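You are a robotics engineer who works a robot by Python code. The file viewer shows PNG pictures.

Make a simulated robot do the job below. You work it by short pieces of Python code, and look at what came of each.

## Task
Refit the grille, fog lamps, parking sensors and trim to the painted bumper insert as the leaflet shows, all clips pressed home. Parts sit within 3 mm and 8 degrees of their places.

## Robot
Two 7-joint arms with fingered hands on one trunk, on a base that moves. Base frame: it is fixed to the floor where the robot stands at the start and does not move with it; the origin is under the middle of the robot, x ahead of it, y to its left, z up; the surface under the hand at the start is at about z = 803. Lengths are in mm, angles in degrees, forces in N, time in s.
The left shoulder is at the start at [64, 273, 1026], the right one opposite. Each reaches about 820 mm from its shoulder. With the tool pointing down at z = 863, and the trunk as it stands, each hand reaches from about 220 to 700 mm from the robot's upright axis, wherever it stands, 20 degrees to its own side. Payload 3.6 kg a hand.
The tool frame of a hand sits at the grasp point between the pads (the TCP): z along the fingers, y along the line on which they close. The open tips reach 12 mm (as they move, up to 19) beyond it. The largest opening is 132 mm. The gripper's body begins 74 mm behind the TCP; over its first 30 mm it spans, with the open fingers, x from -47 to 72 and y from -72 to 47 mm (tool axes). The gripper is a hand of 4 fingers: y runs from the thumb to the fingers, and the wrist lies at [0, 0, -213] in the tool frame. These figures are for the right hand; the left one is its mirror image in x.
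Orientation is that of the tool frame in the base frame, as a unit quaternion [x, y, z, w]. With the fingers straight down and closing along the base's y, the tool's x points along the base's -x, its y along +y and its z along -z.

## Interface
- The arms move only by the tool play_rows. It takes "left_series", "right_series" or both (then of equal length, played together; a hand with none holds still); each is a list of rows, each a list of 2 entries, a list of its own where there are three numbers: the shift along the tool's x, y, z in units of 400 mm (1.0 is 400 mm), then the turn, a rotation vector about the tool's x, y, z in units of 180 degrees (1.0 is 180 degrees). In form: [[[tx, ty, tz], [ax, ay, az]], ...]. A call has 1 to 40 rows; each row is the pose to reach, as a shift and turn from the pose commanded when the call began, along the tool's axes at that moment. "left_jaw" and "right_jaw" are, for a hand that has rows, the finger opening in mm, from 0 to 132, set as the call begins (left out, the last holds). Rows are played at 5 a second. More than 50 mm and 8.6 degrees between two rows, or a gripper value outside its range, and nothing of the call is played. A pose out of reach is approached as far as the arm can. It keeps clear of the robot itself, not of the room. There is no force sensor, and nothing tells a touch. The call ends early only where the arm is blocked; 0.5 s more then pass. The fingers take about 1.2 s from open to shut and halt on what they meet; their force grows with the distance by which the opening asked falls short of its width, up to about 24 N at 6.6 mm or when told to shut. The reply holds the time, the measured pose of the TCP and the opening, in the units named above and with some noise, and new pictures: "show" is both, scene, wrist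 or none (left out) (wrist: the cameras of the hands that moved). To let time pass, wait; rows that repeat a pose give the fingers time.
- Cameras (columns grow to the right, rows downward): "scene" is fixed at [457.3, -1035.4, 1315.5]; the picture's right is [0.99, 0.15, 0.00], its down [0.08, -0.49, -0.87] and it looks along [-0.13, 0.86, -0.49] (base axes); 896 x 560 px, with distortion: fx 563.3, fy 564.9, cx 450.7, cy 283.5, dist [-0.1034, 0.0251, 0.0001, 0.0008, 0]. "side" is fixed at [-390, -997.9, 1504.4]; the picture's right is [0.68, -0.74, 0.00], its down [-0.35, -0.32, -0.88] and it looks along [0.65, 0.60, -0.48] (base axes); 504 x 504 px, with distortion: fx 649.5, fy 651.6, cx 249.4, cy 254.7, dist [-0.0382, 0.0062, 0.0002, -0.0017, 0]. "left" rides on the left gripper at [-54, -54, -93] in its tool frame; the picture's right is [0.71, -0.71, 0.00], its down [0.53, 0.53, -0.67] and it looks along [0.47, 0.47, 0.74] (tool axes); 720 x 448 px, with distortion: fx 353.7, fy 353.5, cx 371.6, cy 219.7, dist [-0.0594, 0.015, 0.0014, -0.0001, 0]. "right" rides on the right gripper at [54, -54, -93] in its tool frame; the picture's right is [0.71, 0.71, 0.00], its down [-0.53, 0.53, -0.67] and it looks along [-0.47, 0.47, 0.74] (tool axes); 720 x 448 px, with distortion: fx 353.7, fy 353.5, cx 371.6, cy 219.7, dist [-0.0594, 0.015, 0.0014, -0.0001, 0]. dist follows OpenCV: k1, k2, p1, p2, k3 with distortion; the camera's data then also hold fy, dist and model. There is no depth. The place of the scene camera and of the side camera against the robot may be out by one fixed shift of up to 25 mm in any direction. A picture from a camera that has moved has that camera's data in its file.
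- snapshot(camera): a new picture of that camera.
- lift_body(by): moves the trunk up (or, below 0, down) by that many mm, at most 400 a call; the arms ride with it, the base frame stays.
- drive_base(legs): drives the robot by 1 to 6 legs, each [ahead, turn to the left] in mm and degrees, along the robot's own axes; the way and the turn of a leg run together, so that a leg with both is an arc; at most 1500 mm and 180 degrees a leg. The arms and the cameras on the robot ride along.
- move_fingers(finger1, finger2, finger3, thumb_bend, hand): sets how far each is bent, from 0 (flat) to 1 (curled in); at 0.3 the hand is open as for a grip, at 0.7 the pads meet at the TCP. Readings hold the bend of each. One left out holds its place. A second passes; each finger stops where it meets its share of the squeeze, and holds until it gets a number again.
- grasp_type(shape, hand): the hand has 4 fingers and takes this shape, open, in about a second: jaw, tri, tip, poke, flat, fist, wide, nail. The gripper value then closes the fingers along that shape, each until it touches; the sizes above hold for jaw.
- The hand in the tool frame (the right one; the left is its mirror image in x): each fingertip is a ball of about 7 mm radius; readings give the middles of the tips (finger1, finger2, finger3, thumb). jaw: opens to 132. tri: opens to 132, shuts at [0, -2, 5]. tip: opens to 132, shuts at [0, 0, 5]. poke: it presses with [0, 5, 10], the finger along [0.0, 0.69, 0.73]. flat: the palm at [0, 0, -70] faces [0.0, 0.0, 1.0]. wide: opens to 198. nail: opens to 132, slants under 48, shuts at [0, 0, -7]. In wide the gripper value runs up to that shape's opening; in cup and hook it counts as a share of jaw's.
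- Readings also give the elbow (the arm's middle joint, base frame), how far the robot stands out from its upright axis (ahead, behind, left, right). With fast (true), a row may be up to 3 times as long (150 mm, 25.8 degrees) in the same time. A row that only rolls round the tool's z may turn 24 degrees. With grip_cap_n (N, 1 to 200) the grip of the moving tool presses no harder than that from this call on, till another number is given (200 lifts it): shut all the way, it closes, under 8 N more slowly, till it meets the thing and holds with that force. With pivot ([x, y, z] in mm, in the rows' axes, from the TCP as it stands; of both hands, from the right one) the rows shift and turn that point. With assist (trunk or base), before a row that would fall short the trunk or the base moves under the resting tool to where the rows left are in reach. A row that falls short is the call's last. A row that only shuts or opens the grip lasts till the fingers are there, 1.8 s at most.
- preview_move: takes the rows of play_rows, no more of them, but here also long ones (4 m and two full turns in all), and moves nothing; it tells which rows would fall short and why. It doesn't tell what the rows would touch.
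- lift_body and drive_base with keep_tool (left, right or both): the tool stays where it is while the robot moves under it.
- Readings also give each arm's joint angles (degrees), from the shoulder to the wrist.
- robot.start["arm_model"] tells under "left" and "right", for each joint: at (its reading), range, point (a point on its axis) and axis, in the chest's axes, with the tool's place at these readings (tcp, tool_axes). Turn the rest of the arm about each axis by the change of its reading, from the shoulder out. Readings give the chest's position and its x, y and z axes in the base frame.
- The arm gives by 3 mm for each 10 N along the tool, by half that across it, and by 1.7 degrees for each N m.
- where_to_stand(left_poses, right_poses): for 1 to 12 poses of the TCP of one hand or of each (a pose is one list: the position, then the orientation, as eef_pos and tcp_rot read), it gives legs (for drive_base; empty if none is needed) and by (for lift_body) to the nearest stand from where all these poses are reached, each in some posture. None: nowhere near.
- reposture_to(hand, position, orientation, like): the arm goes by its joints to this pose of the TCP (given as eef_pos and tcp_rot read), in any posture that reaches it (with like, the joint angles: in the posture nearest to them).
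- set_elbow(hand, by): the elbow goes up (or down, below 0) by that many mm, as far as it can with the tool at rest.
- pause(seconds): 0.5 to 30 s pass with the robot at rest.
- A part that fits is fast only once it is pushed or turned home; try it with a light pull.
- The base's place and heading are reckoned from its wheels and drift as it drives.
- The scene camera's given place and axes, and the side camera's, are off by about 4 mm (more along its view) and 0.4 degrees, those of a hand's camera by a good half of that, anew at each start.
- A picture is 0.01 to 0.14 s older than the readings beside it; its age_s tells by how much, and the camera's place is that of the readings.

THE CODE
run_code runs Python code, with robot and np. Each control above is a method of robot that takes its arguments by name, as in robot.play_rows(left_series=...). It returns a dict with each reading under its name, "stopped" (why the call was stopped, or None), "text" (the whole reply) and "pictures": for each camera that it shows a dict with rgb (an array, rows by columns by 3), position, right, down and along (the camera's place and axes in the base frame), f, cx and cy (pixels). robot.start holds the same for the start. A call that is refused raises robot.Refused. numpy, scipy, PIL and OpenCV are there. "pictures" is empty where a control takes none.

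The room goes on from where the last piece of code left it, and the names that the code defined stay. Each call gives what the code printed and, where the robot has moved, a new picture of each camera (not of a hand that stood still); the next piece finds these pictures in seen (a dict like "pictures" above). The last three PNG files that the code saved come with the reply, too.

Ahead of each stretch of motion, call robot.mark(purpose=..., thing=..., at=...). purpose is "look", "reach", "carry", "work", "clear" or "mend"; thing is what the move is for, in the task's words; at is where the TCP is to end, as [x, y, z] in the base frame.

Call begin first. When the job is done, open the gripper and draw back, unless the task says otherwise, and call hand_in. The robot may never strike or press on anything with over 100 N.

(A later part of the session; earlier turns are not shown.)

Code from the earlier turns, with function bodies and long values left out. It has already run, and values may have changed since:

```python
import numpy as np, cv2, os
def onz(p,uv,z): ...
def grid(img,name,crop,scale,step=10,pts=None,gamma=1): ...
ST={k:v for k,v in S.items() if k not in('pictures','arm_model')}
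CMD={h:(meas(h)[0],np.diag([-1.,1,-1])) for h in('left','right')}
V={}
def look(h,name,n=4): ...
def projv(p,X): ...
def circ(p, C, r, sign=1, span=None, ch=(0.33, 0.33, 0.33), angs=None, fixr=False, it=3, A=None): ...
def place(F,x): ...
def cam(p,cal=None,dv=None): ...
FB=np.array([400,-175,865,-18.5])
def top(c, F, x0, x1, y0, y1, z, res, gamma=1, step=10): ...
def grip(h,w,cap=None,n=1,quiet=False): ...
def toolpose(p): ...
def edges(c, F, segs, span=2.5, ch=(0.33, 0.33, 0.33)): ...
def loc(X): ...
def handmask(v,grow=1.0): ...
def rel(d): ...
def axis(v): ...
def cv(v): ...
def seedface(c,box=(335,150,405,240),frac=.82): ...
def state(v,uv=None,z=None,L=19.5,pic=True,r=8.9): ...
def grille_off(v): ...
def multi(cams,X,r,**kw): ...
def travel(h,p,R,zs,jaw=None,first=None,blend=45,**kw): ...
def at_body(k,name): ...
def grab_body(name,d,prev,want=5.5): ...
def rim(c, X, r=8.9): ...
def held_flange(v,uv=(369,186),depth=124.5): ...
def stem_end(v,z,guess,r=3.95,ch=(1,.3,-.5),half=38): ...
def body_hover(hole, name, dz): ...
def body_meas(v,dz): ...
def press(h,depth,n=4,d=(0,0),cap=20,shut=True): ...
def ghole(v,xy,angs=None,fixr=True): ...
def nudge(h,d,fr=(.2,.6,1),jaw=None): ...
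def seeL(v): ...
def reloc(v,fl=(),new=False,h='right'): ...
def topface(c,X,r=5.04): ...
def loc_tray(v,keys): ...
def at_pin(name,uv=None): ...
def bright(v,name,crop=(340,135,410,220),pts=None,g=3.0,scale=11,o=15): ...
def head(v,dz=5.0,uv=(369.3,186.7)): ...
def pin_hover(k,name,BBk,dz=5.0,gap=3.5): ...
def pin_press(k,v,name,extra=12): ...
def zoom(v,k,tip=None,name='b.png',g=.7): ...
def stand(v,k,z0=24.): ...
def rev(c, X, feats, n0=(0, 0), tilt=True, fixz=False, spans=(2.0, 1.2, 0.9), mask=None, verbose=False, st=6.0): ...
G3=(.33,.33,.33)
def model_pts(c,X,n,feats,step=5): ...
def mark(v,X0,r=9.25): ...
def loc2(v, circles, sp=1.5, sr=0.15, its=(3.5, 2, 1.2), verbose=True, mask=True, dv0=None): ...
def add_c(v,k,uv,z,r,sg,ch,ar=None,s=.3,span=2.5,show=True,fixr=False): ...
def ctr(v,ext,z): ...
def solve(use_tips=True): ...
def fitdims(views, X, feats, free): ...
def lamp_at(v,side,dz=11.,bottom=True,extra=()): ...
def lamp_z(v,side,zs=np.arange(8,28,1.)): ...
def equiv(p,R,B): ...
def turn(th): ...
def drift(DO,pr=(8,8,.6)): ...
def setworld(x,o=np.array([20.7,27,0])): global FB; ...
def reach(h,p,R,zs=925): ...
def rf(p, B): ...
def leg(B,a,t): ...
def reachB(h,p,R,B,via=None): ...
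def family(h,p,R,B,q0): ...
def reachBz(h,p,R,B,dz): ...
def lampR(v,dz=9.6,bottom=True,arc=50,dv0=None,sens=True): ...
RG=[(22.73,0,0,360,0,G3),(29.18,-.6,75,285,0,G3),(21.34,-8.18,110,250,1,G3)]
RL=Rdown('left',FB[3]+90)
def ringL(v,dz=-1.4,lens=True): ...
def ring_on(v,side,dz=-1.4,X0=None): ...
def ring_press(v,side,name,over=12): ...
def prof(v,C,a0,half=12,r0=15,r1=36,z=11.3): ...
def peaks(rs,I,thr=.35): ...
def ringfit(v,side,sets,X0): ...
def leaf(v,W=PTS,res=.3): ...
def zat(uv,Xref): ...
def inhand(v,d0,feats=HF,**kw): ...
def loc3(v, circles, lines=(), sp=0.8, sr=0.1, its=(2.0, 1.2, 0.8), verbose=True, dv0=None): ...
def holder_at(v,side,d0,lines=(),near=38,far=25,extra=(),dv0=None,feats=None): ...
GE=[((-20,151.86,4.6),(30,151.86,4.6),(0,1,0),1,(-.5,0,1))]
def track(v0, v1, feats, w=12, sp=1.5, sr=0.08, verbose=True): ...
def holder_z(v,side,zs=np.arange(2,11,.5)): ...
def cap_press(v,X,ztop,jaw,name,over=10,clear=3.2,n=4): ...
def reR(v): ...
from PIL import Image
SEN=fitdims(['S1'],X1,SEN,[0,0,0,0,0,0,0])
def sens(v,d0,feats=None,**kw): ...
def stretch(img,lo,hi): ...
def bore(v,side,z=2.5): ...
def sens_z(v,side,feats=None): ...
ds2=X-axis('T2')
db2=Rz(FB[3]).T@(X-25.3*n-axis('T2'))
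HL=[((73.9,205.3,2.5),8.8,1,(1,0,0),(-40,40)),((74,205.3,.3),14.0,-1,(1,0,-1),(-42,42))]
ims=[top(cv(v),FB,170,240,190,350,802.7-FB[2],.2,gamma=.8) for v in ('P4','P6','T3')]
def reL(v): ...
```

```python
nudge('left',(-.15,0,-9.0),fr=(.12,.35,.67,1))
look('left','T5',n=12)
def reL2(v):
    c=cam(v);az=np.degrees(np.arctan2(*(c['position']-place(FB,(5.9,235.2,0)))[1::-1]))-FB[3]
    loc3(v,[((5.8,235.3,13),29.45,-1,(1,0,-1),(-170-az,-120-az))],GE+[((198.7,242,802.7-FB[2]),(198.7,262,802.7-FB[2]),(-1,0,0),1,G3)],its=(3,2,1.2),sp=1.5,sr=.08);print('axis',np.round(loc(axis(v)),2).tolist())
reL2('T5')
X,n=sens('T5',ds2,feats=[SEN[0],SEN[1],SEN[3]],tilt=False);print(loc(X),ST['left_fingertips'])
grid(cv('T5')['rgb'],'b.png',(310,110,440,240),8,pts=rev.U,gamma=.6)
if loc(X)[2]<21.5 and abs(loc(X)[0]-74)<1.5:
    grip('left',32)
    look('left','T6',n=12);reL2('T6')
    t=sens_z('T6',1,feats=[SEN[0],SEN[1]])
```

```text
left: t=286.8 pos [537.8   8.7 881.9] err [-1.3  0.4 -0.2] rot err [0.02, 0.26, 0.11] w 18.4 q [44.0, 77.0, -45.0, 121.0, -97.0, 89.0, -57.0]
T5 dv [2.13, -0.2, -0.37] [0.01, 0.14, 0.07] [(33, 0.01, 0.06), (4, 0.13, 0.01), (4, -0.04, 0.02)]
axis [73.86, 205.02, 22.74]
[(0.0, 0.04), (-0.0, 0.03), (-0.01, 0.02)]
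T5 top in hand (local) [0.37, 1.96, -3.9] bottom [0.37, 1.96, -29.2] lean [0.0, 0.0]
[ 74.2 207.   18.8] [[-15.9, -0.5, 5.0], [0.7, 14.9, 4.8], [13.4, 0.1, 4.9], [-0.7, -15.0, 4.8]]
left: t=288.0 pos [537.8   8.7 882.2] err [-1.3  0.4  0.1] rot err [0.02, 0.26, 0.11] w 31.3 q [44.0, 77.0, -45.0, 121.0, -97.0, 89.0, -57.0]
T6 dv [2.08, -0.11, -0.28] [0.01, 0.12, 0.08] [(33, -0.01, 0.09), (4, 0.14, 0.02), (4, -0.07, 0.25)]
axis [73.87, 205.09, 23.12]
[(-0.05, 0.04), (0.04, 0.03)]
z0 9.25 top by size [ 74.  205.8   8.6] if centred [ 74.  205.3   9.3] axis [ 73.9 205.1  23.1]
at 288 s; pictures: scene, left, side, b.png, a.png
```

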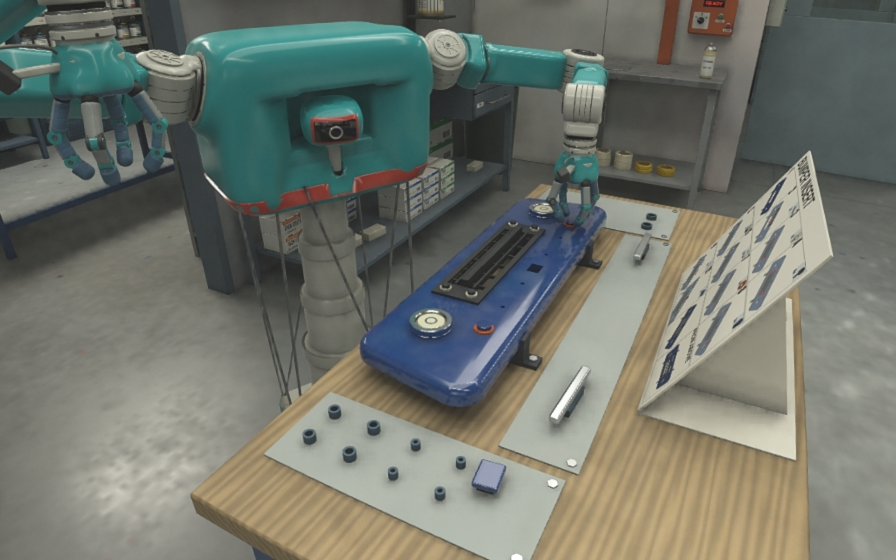

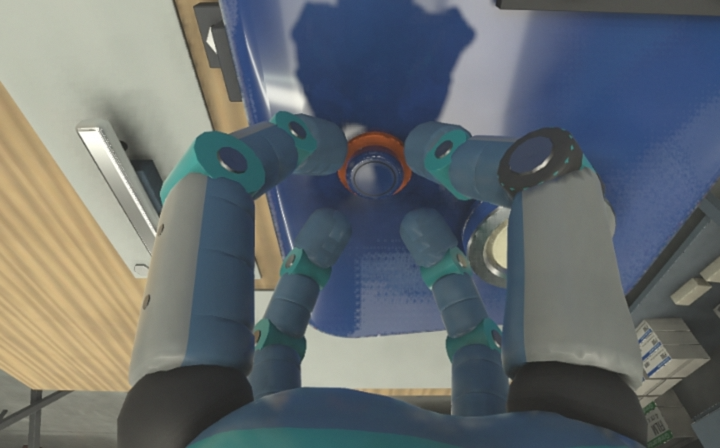

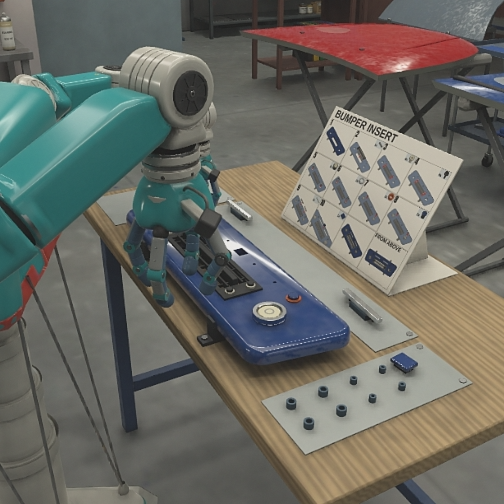

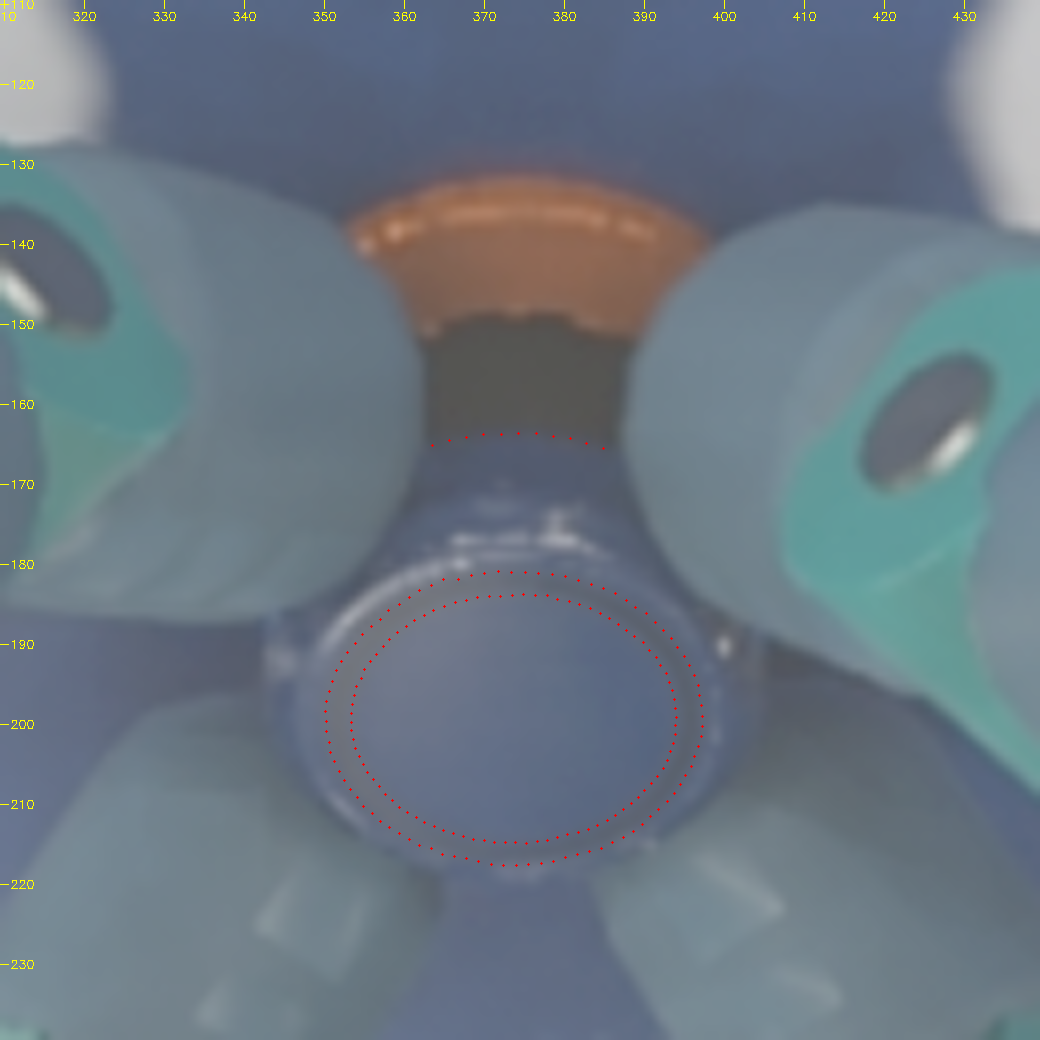

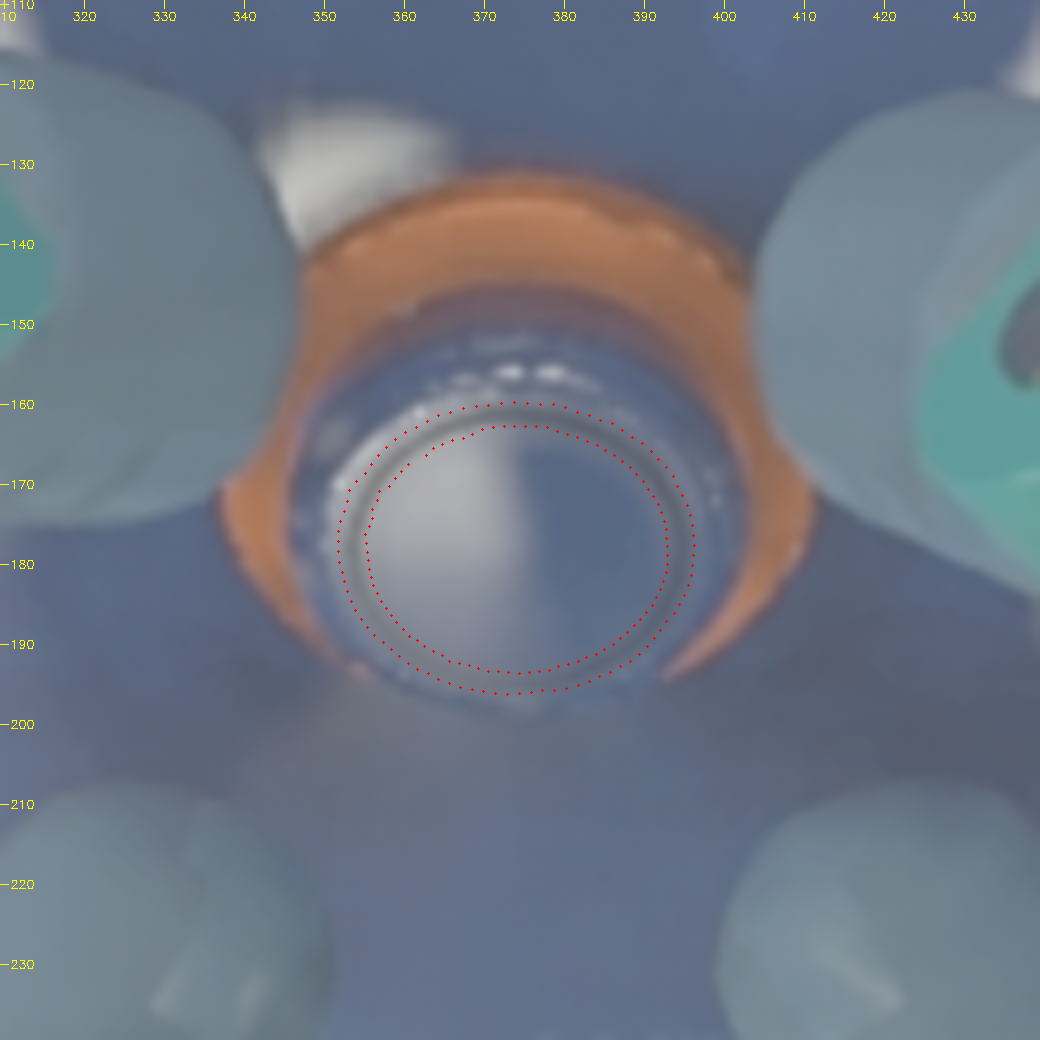

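```python
cap_press('T6',(73.8,204.9),8.3,0,'parking sensor 2',over=9.5)
look('left','T7',n=6);reL2('T7');print(ST['left_fingertips'])
ims=[]
for v,z in (('S1',824),('S2',824),('T6',824),('P4',824)):
    ims.append(top(cv(v),FB,180,230,190,320,z-FB[2],.125,gamma=.9))
Image.fromarray(np.vstack(ims)).save('a.png')
grid(V['S1']['rgb'],'b.png',(310,220,410,390),7)
grid(V['T6']['rgb'],'c.png',(60,105,190,235),8,gamma=.8)
```

```text
left: t=291.2 pos [538.5   9.9 881.7] err [-0.5  1.8 10.2] rot err [-0.09, -0.35, 0.17] w 0.1 q [44.0, 77.0, -45.0, 121.0, -98.0, 89.0, -57.0]
T7 dv [1.62, 0.53, -0.62] [0.01, 0.13, 0.06] [(33, 0.02, 0.06), (4, 0.11, 0.02), (4, -0.03, 0.03)]
axis [73.58, 204.89, 23.92]
[[-4.9, -0.4, 6.5], [0.2, 6.5, 6.0], [5.3, 0.2, 5.7], [-0.2, -5.4, 6.2]]
at 291 s; pictures: scene, left, side, a.png, b.png, c.png
```

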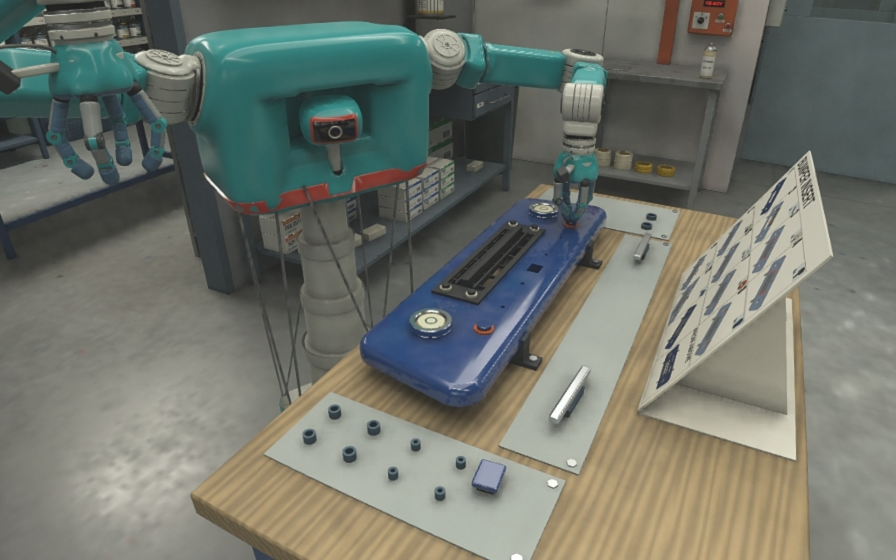

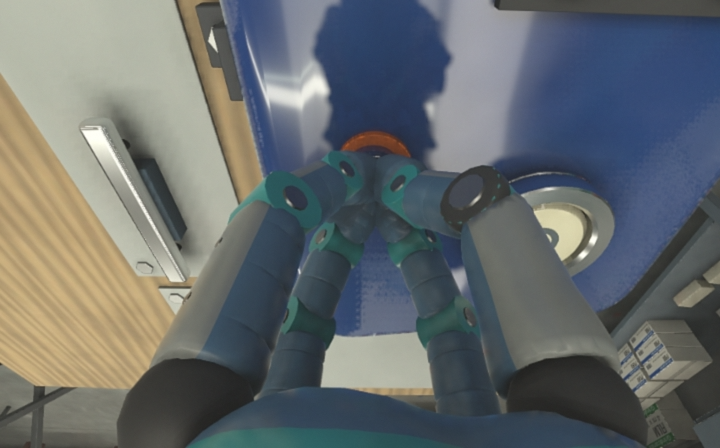

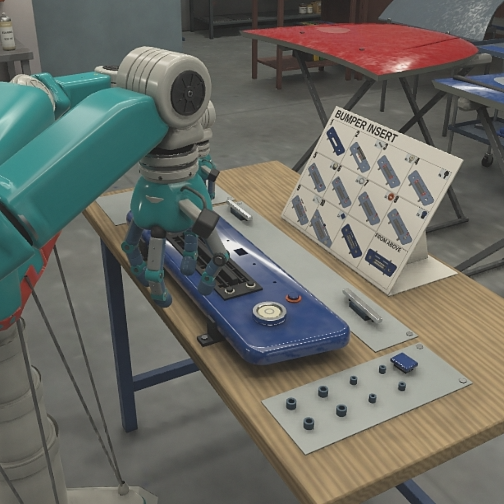

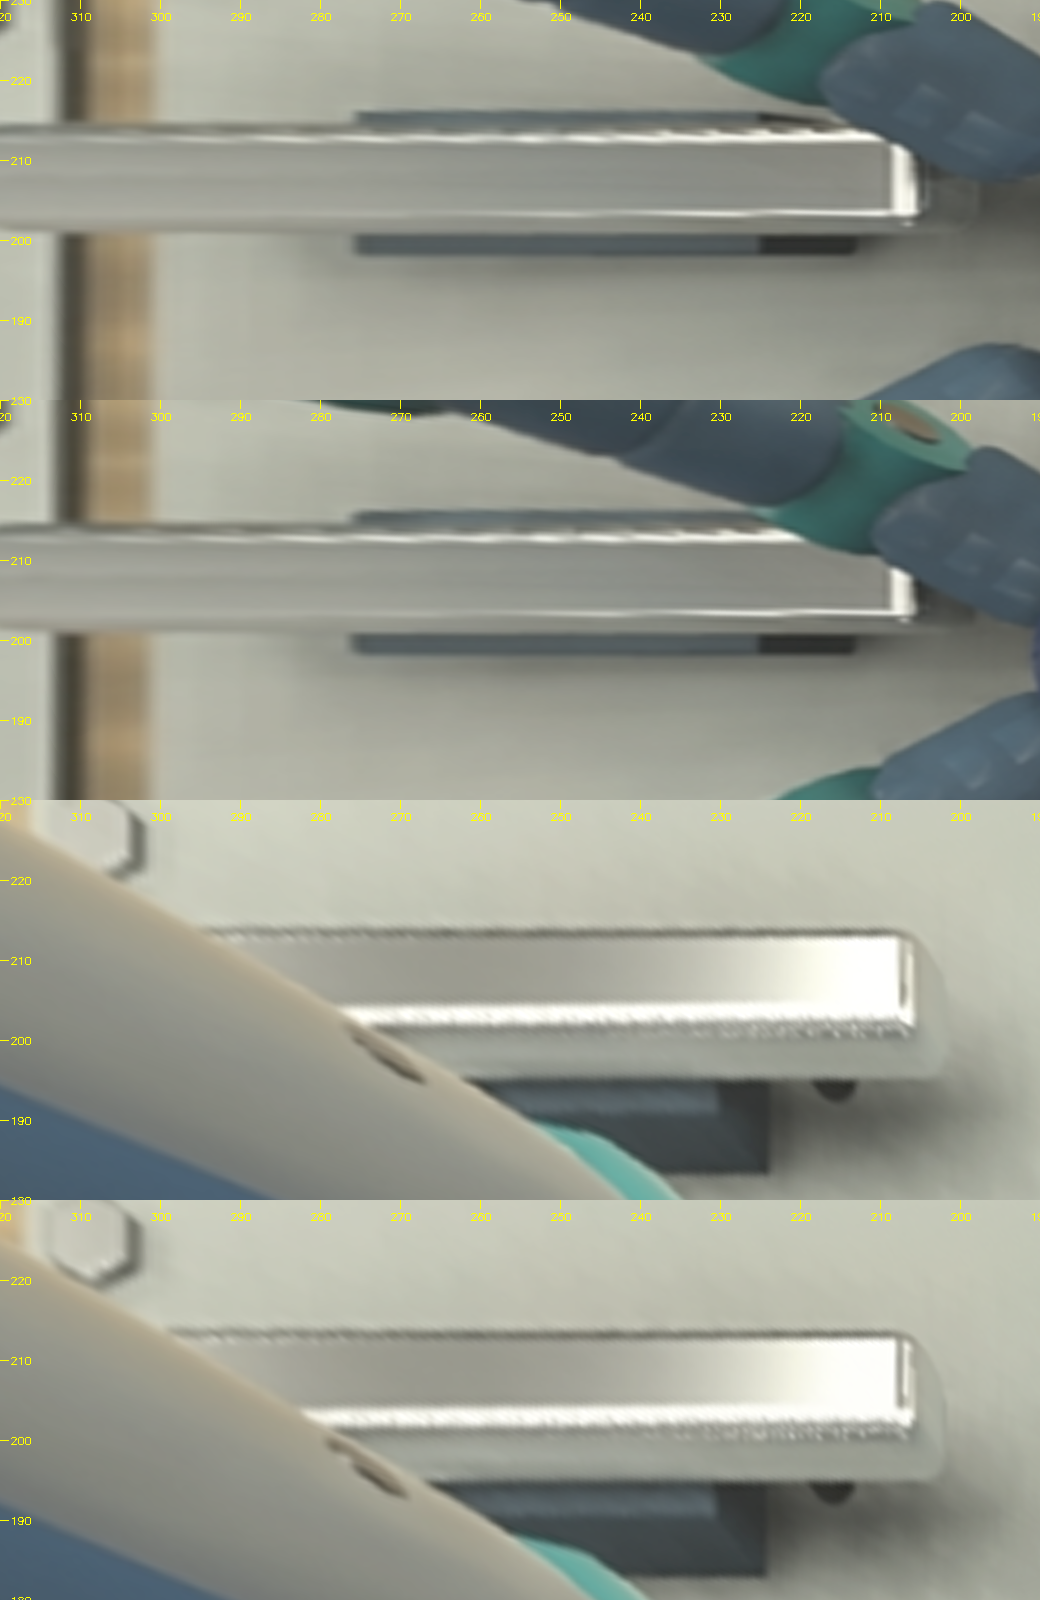

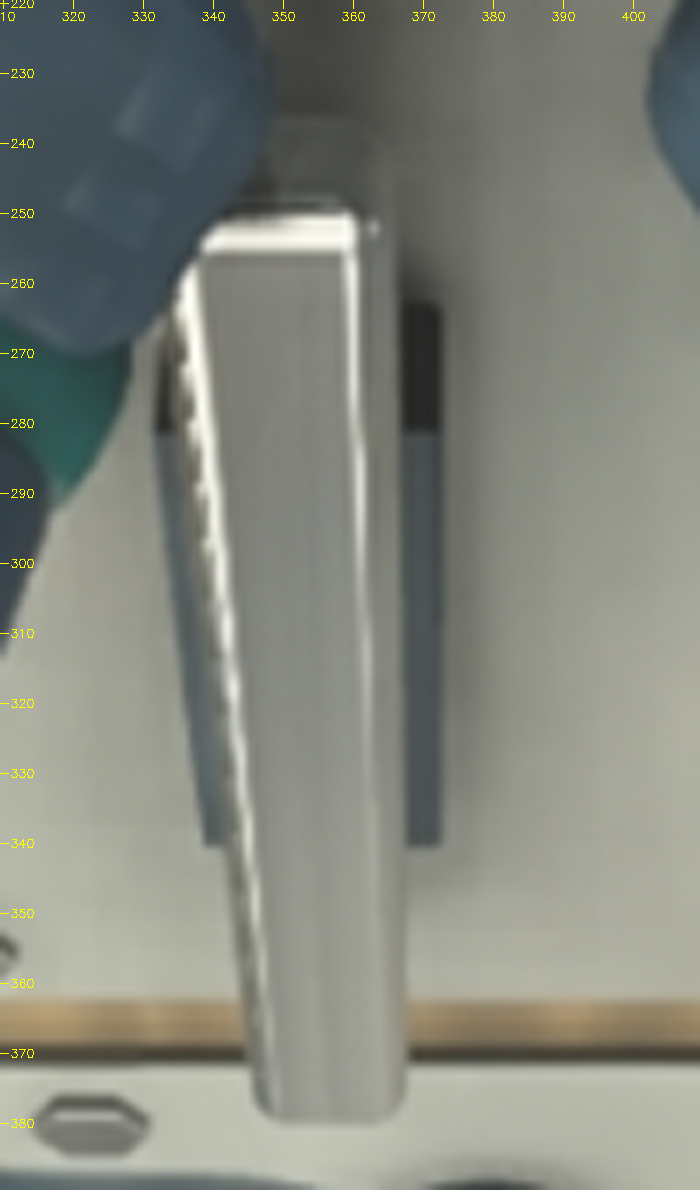

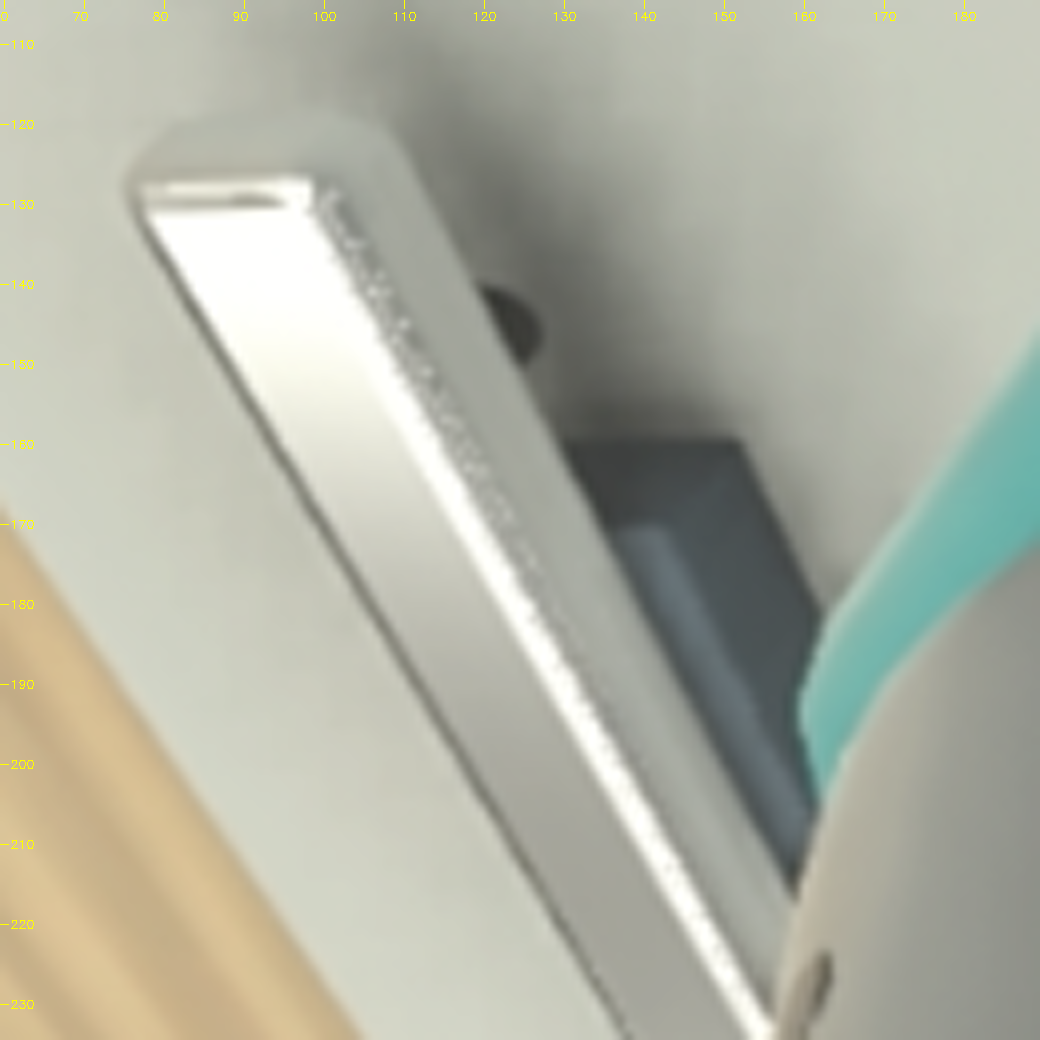

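```python
zs=824-FB[2]
ims=[top(cv('T7'),FB,175,225,190,335,zs,.1,gamma=.9),top(cv('S1'),FB,190,225,190,335,zs,.1,gamma=.9)]
Image.fromarray(np.vstack(ims)).save('a.png')
ims=[top(cv(v),FB,160,240,-325,-180,zs,.125,gamma=.9) for v in ('S3b','Q7')]
Image.fromarray(np.vstack(ims)).save('b.png')
im1=grid(V['S3b']['rgb'][::-1,::-1].copy(),'c.png',(620,30,720,200),6,step=0)
im2=grid(V['v1']['rgb'][::-1,::-1].copy(),'c.png',(170,255,340,425),6,step=0)
Image.fromarray(np.hstack([im1,im2])).save('c.png')
```

```text
at 291 s; pictures: a.png, b.png, c.png
```

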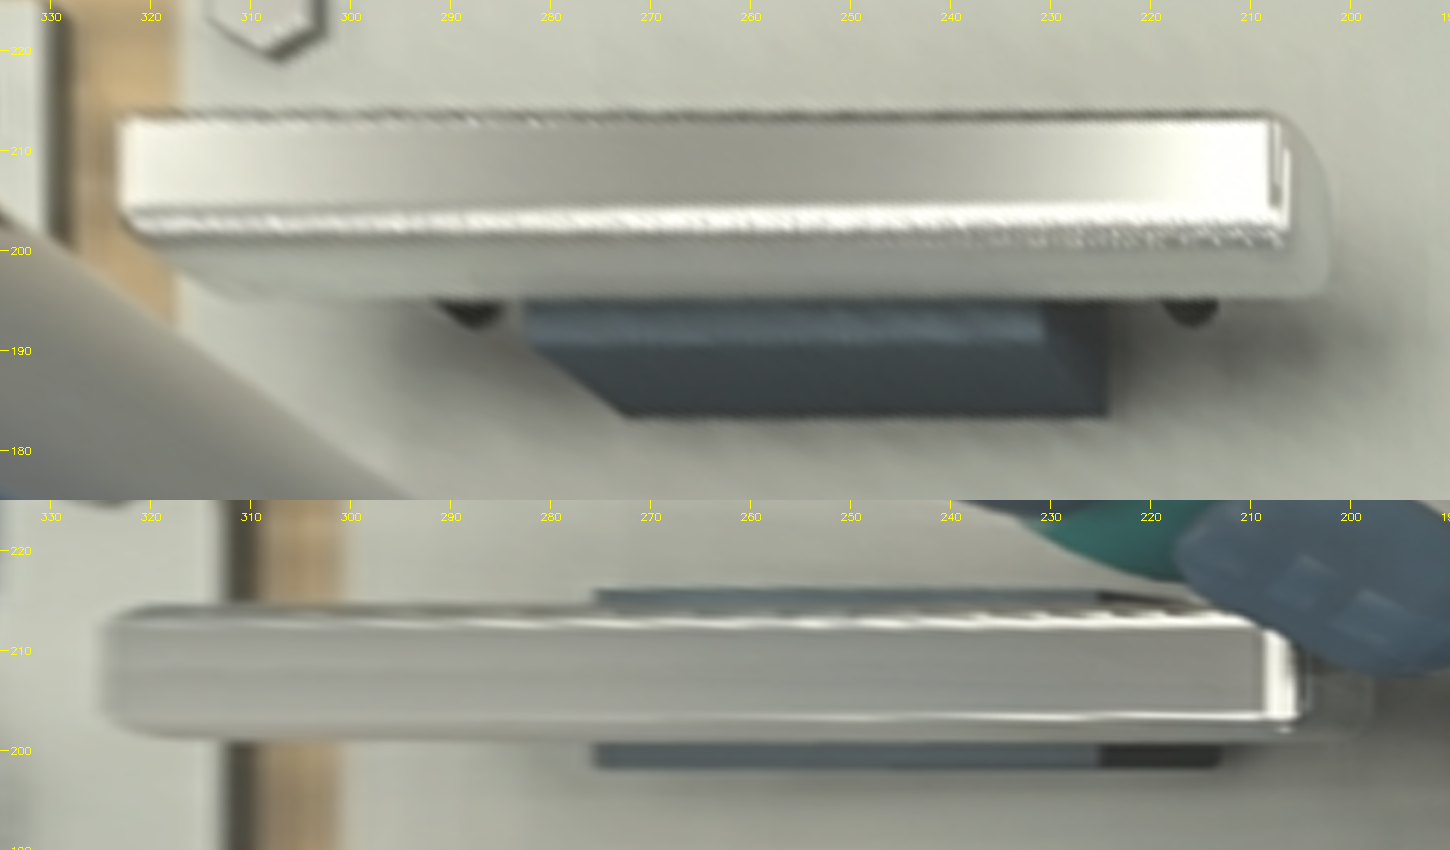

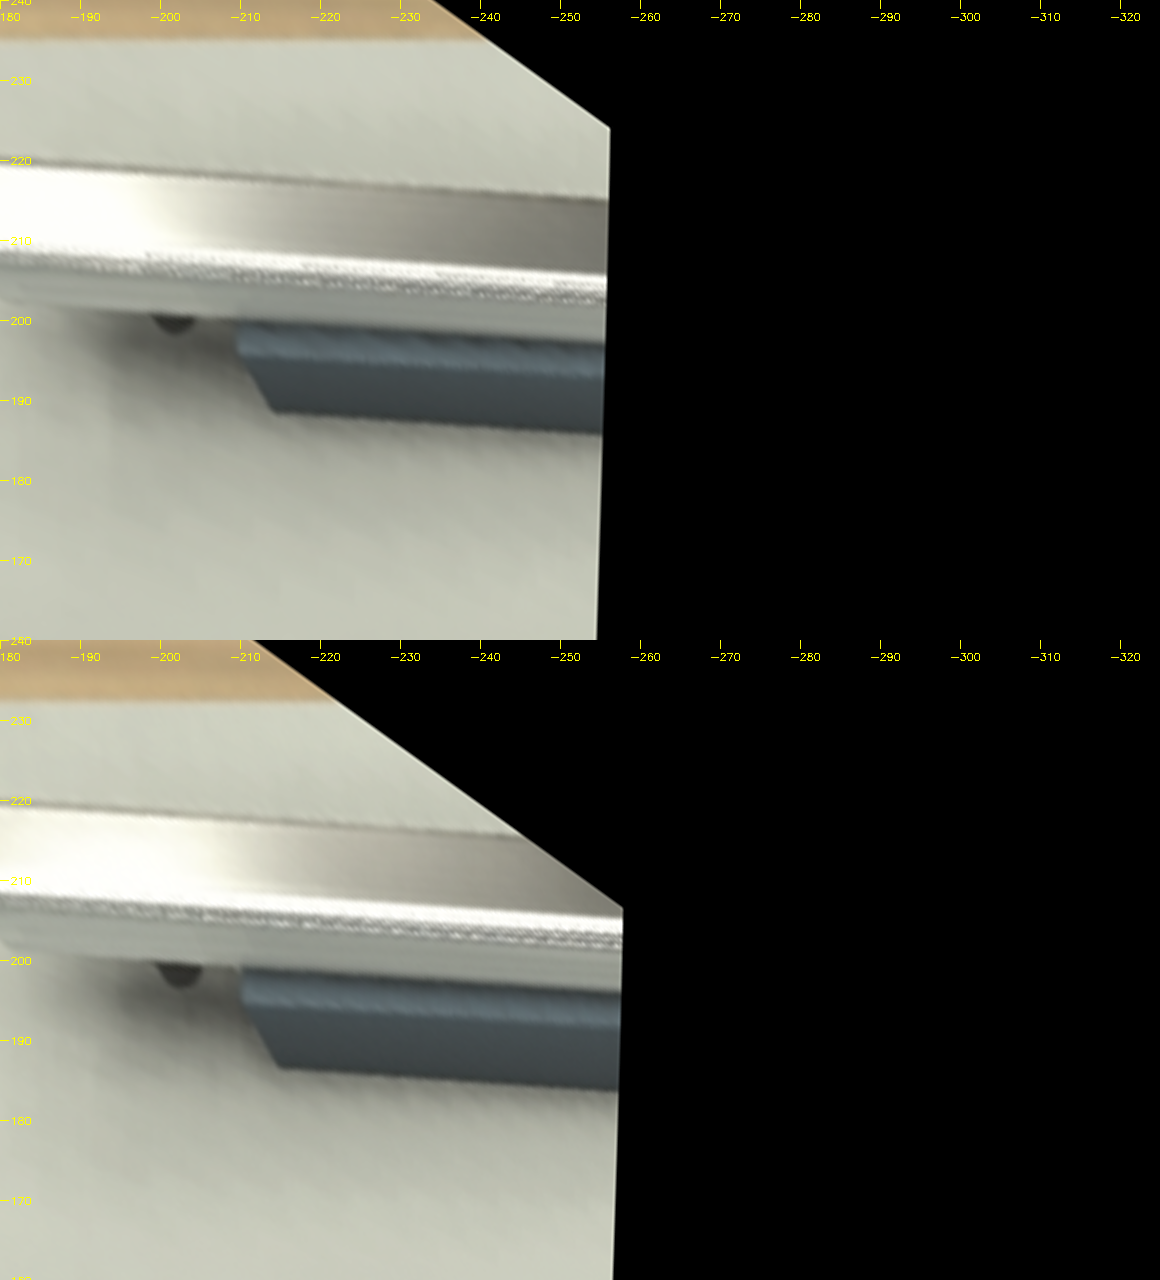

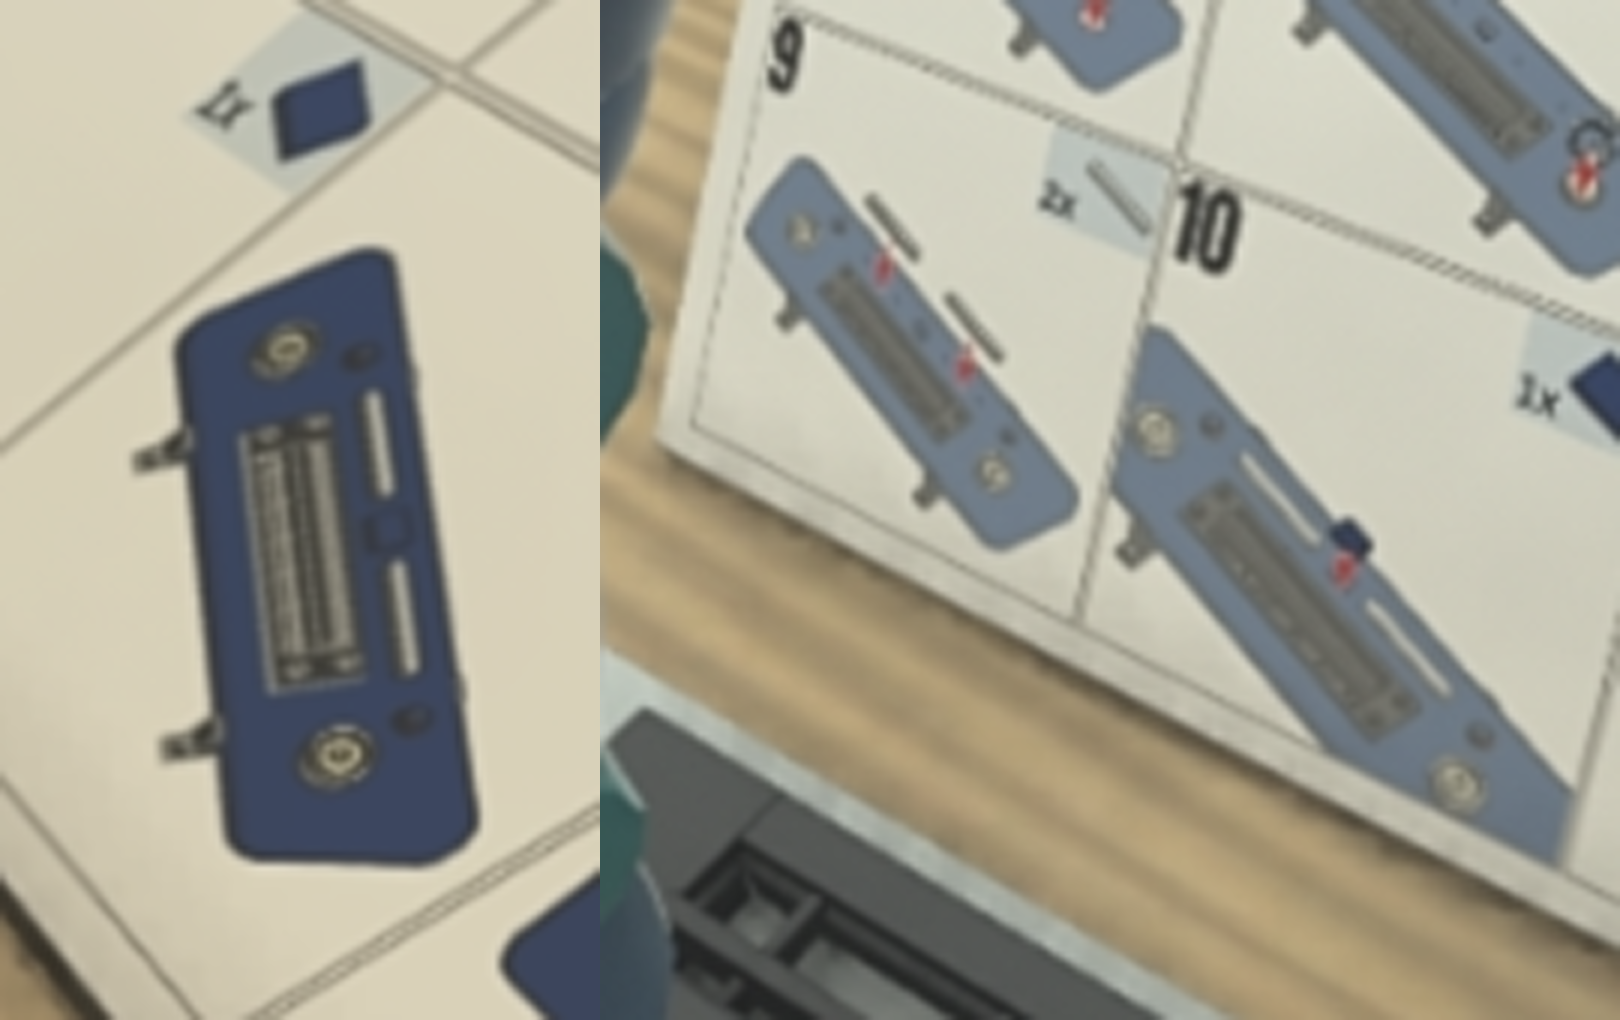

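```python
zt=824.3-FB[2]
def lines_at(v,segs,span=1.5,ch=G3):
    return np.round(edges(cv(v),FB,segs,span=span,ch=ch),2).tolist()
for v in ('T7','T4','P4'):
    print(v,loc(cv(v)['position']),'far sil',lines_at(v,[((214,y,zt),(214,y+15,zt),(1,0,0),1) for y in (212,240,270)]),
      'stand foot',lines_at(v,[((198.7,y,-56),(198.7,y+12,-56),(-1,0,0),1) for y in (240,258)]),lines_at(v,[((200,237.3,-56),(208,237.3,-56),(0,-1,0),1)]))
v='S1';print(loc(cv(v)['position']))
print('+x sil',lines_at(v,[((214.5,y,zt-2),(214.5,y+10,zt-2),(1,0,0),1) for y in (282,292,315)]))
print('-x sil',lines_at(v,[((201,y,zt-4),(201,y+10,zt-4),(-1,0,0),-1) for y in (232,250,268)]))
print('stand -x',lines_at(v,[((198.3,y,-45.3),(198.3,y+10,-45.3),(-1,0,0),1) for y in (242,260,278)]),'+x',lines_at(v,[((218.1,y,-45.3),(218.1,y+10,-45.3),(1,0,0),1) for y in (245,260,278)]))
for nm,uv in (('foot near',(370,262.6)),('top near',(370,281.2)),('top far',(370,340.3))):
    print(nm,[np.round(loc(onz(cv(v),uv,z)),1).tolist() for z in (802.7,813,814,815)])
pT=place(FB,(207.3,259.5,827.3-FB[2]));pP=place(FB,(74,93.2,25))
print(reach('left',pT,RL,900),reach('left',pP,RL,905))
print(loc(CMD['left'][0]),loc(axis('T7')))
```

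```text
T7 [ 74.5 131.6 113.4] far sil [-0.27, -0.35, -0.24] stand foot [-0.01, -0.03] [-0.07]
T4 [ 75.8 131.5 121.7] far sil [-0.22, -0.23, -0.11] stand foot [-0.02, -0.01] [0.14]
P4 [ 74.4 132.8 112.7] far sil [-0.51, -0.56, -0.39] stand foot [0.23, -0.88] [-0.29]
[198.9 102.7  61.6]
+x sil [0.45, 0.48, 0.36]
-x sil [0.04, 0.03, 0.15]
stand -x [0.36, 0.32, 0.29] +x [0.01, 0.02, 0.07]
foot near [[199.3, 237.3, -56.0], [199.3, 225.5, -45.7], [199.3, 224.4, -44.7], [199.3, 223.2, -43.7]]
top near [[199.4, 252.2, -56.0], [199.3, 239.1, -45.7], [199.3, 237.9, -44.7], [199.3, 236.6, -43.7]]
top far [[199.6, 313.7, -56.0], [199.5, 295.2, -45.7], [199.5, 293.4, -44.7], [199.5, 291.6, -43.7]]
True True
[ 73.5 202.8  12.8] [ 73.6 204.9  23.9]
at 291 s; pictures: scene, side
```

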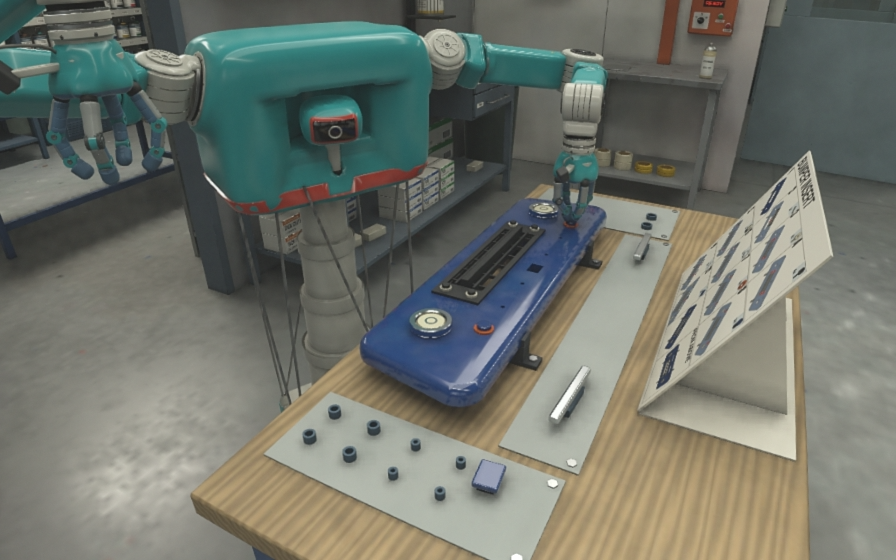

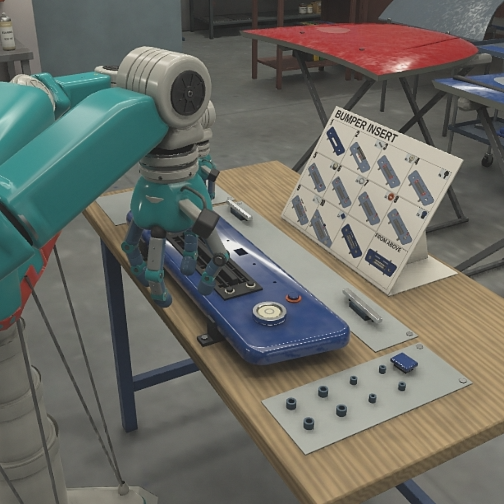

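```python
p=place(FB,(207.5,258,827.8-FB[2]))
robot.mark(purpose='reach',thing='left trim strip',at=p.tolist())
travel('left',p-rel((-1.5,1.2,0)),RL,895,jaw=38,first=(17,),blend=24,v=36)
look('left','U1',n=16);c=cam('U1');print(loc(toolpose('U1')[0]),loc(V['U1']['pose'][0]),ST['left_fingertips'])
Image.fromarray(top(c,FB,185,230,195,335,zt,.1,gamma=.9)).save('a.png')
grid(c['rgb'],'b.png',(310,0,440,310),4)
```

```text
left: t=293.5 pos [684.1  16.2 827.3] err [-0.6  1.2 -0.5] rot err [-0.13, 0.22, 0.01] w 36.3 q [46.0, 70.0, -48.0, 86.0, -100.0, 84.0, -86.0]
[207.  258.3 -30.6] [208.  257.7 -31.4] [[-24.8, -0.3, 4.9], [0.4, 26.0, 6.5], [26.0, -0.5, 4.9], [0.4, -24.6, 6.2]]
at 294 s; pictures: scene, left, side, a.png, b.png
```

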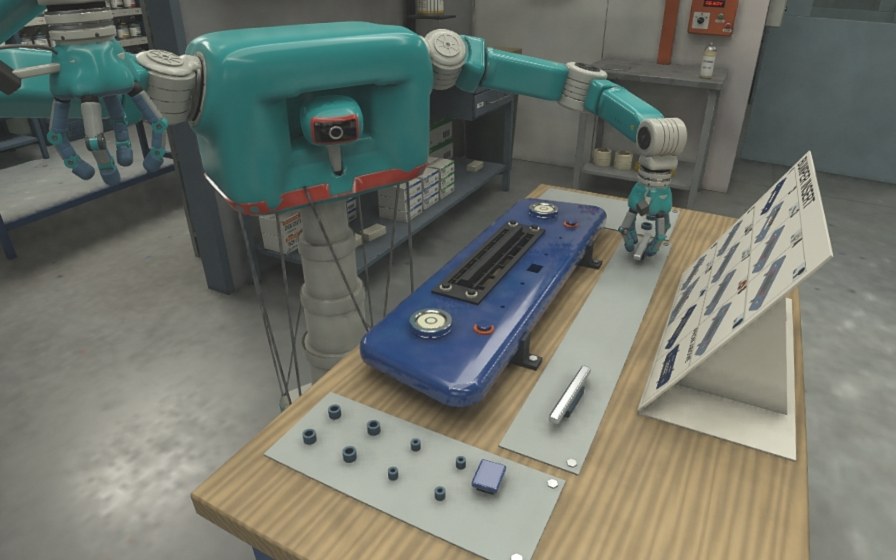

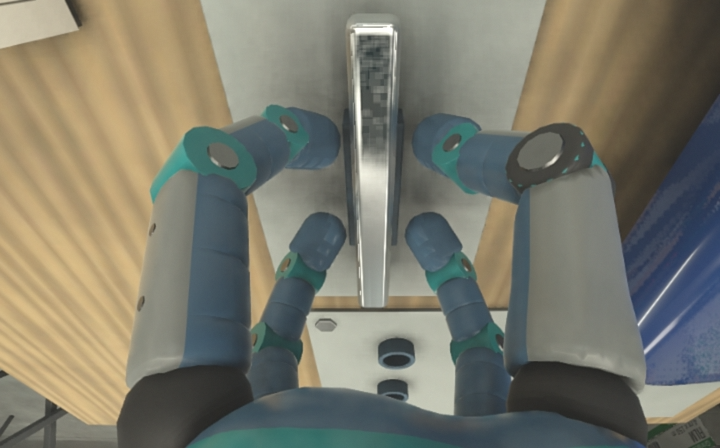

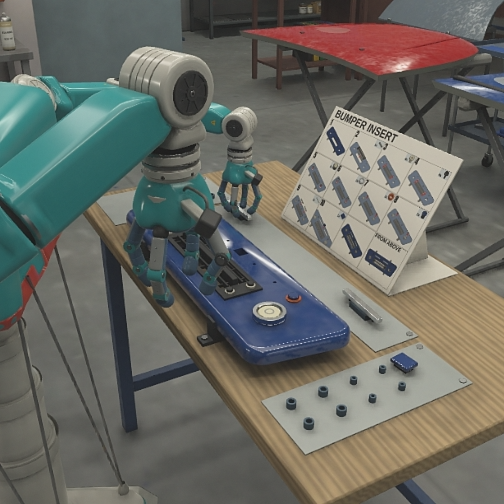

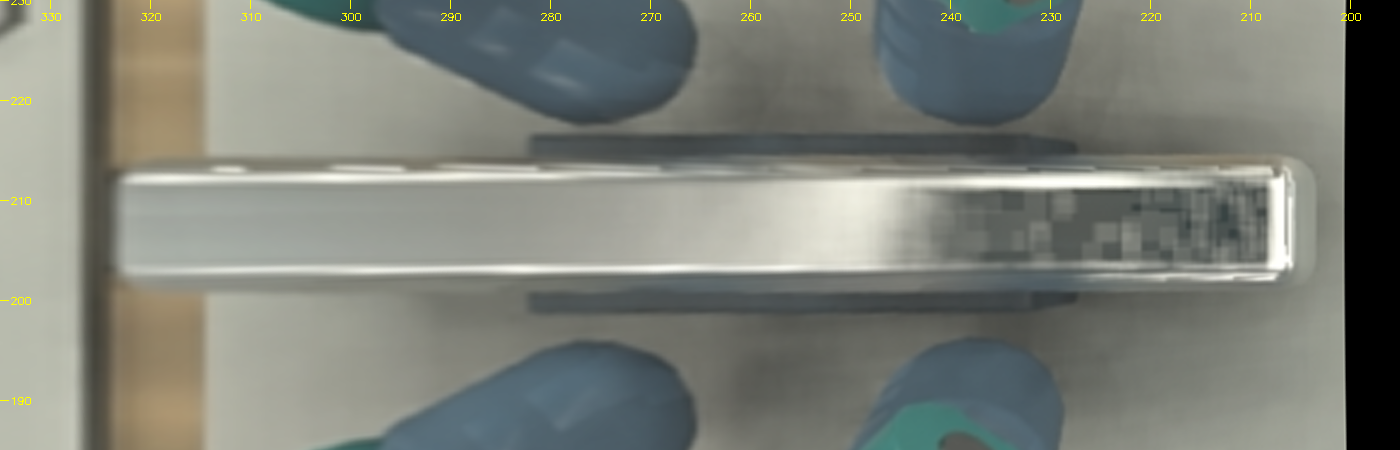

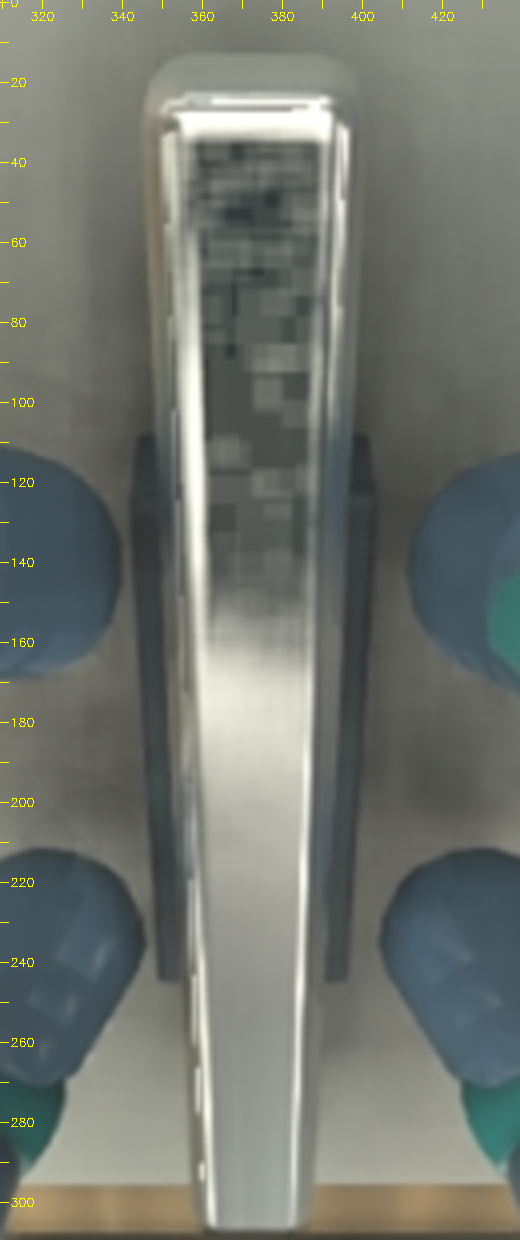

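```python
grip('left',0,cap=4)
look('left','U2',n=16);c=cam('U2');print(loc(toolpose('U2')[0]),loc(V['U2']['pose'][0]),ST['left_fingertips'])
def handview(v,z=-3.5,res=.1,x=(-15,15),y=(-62,78),gamma=.9):
    A=axis(v);R=toolpose(v)[1];F=np.r_[A,FB[3]];return top(cv(v),F,x[0],x[1],y[0],y[1],z,res,gamma=gamma)
Image.fromarray(np.vstack([handview('U1'),handview('U2')])).save('a.png')
```

```text
left: t=294.9 pos [683.4  15.7 828.8] err [-1.3  0.7  1. ] rot err [0.12, 0.19, 0.26] w 18.1 q [46.0, 70.0, -48.0, 86.0, -100.0, 84.0, -86.0]
[209.7 257.8 -28.9] [207.5 257.  -29.9] [[-17.1, 0.2, 5.6], [-0.1, 17.2, 5.5], [19.0, 1.0, 5.2], [-0.2, -16.2, 5.7]]
at 295 s; pictures: scene, left, side, a.png
```

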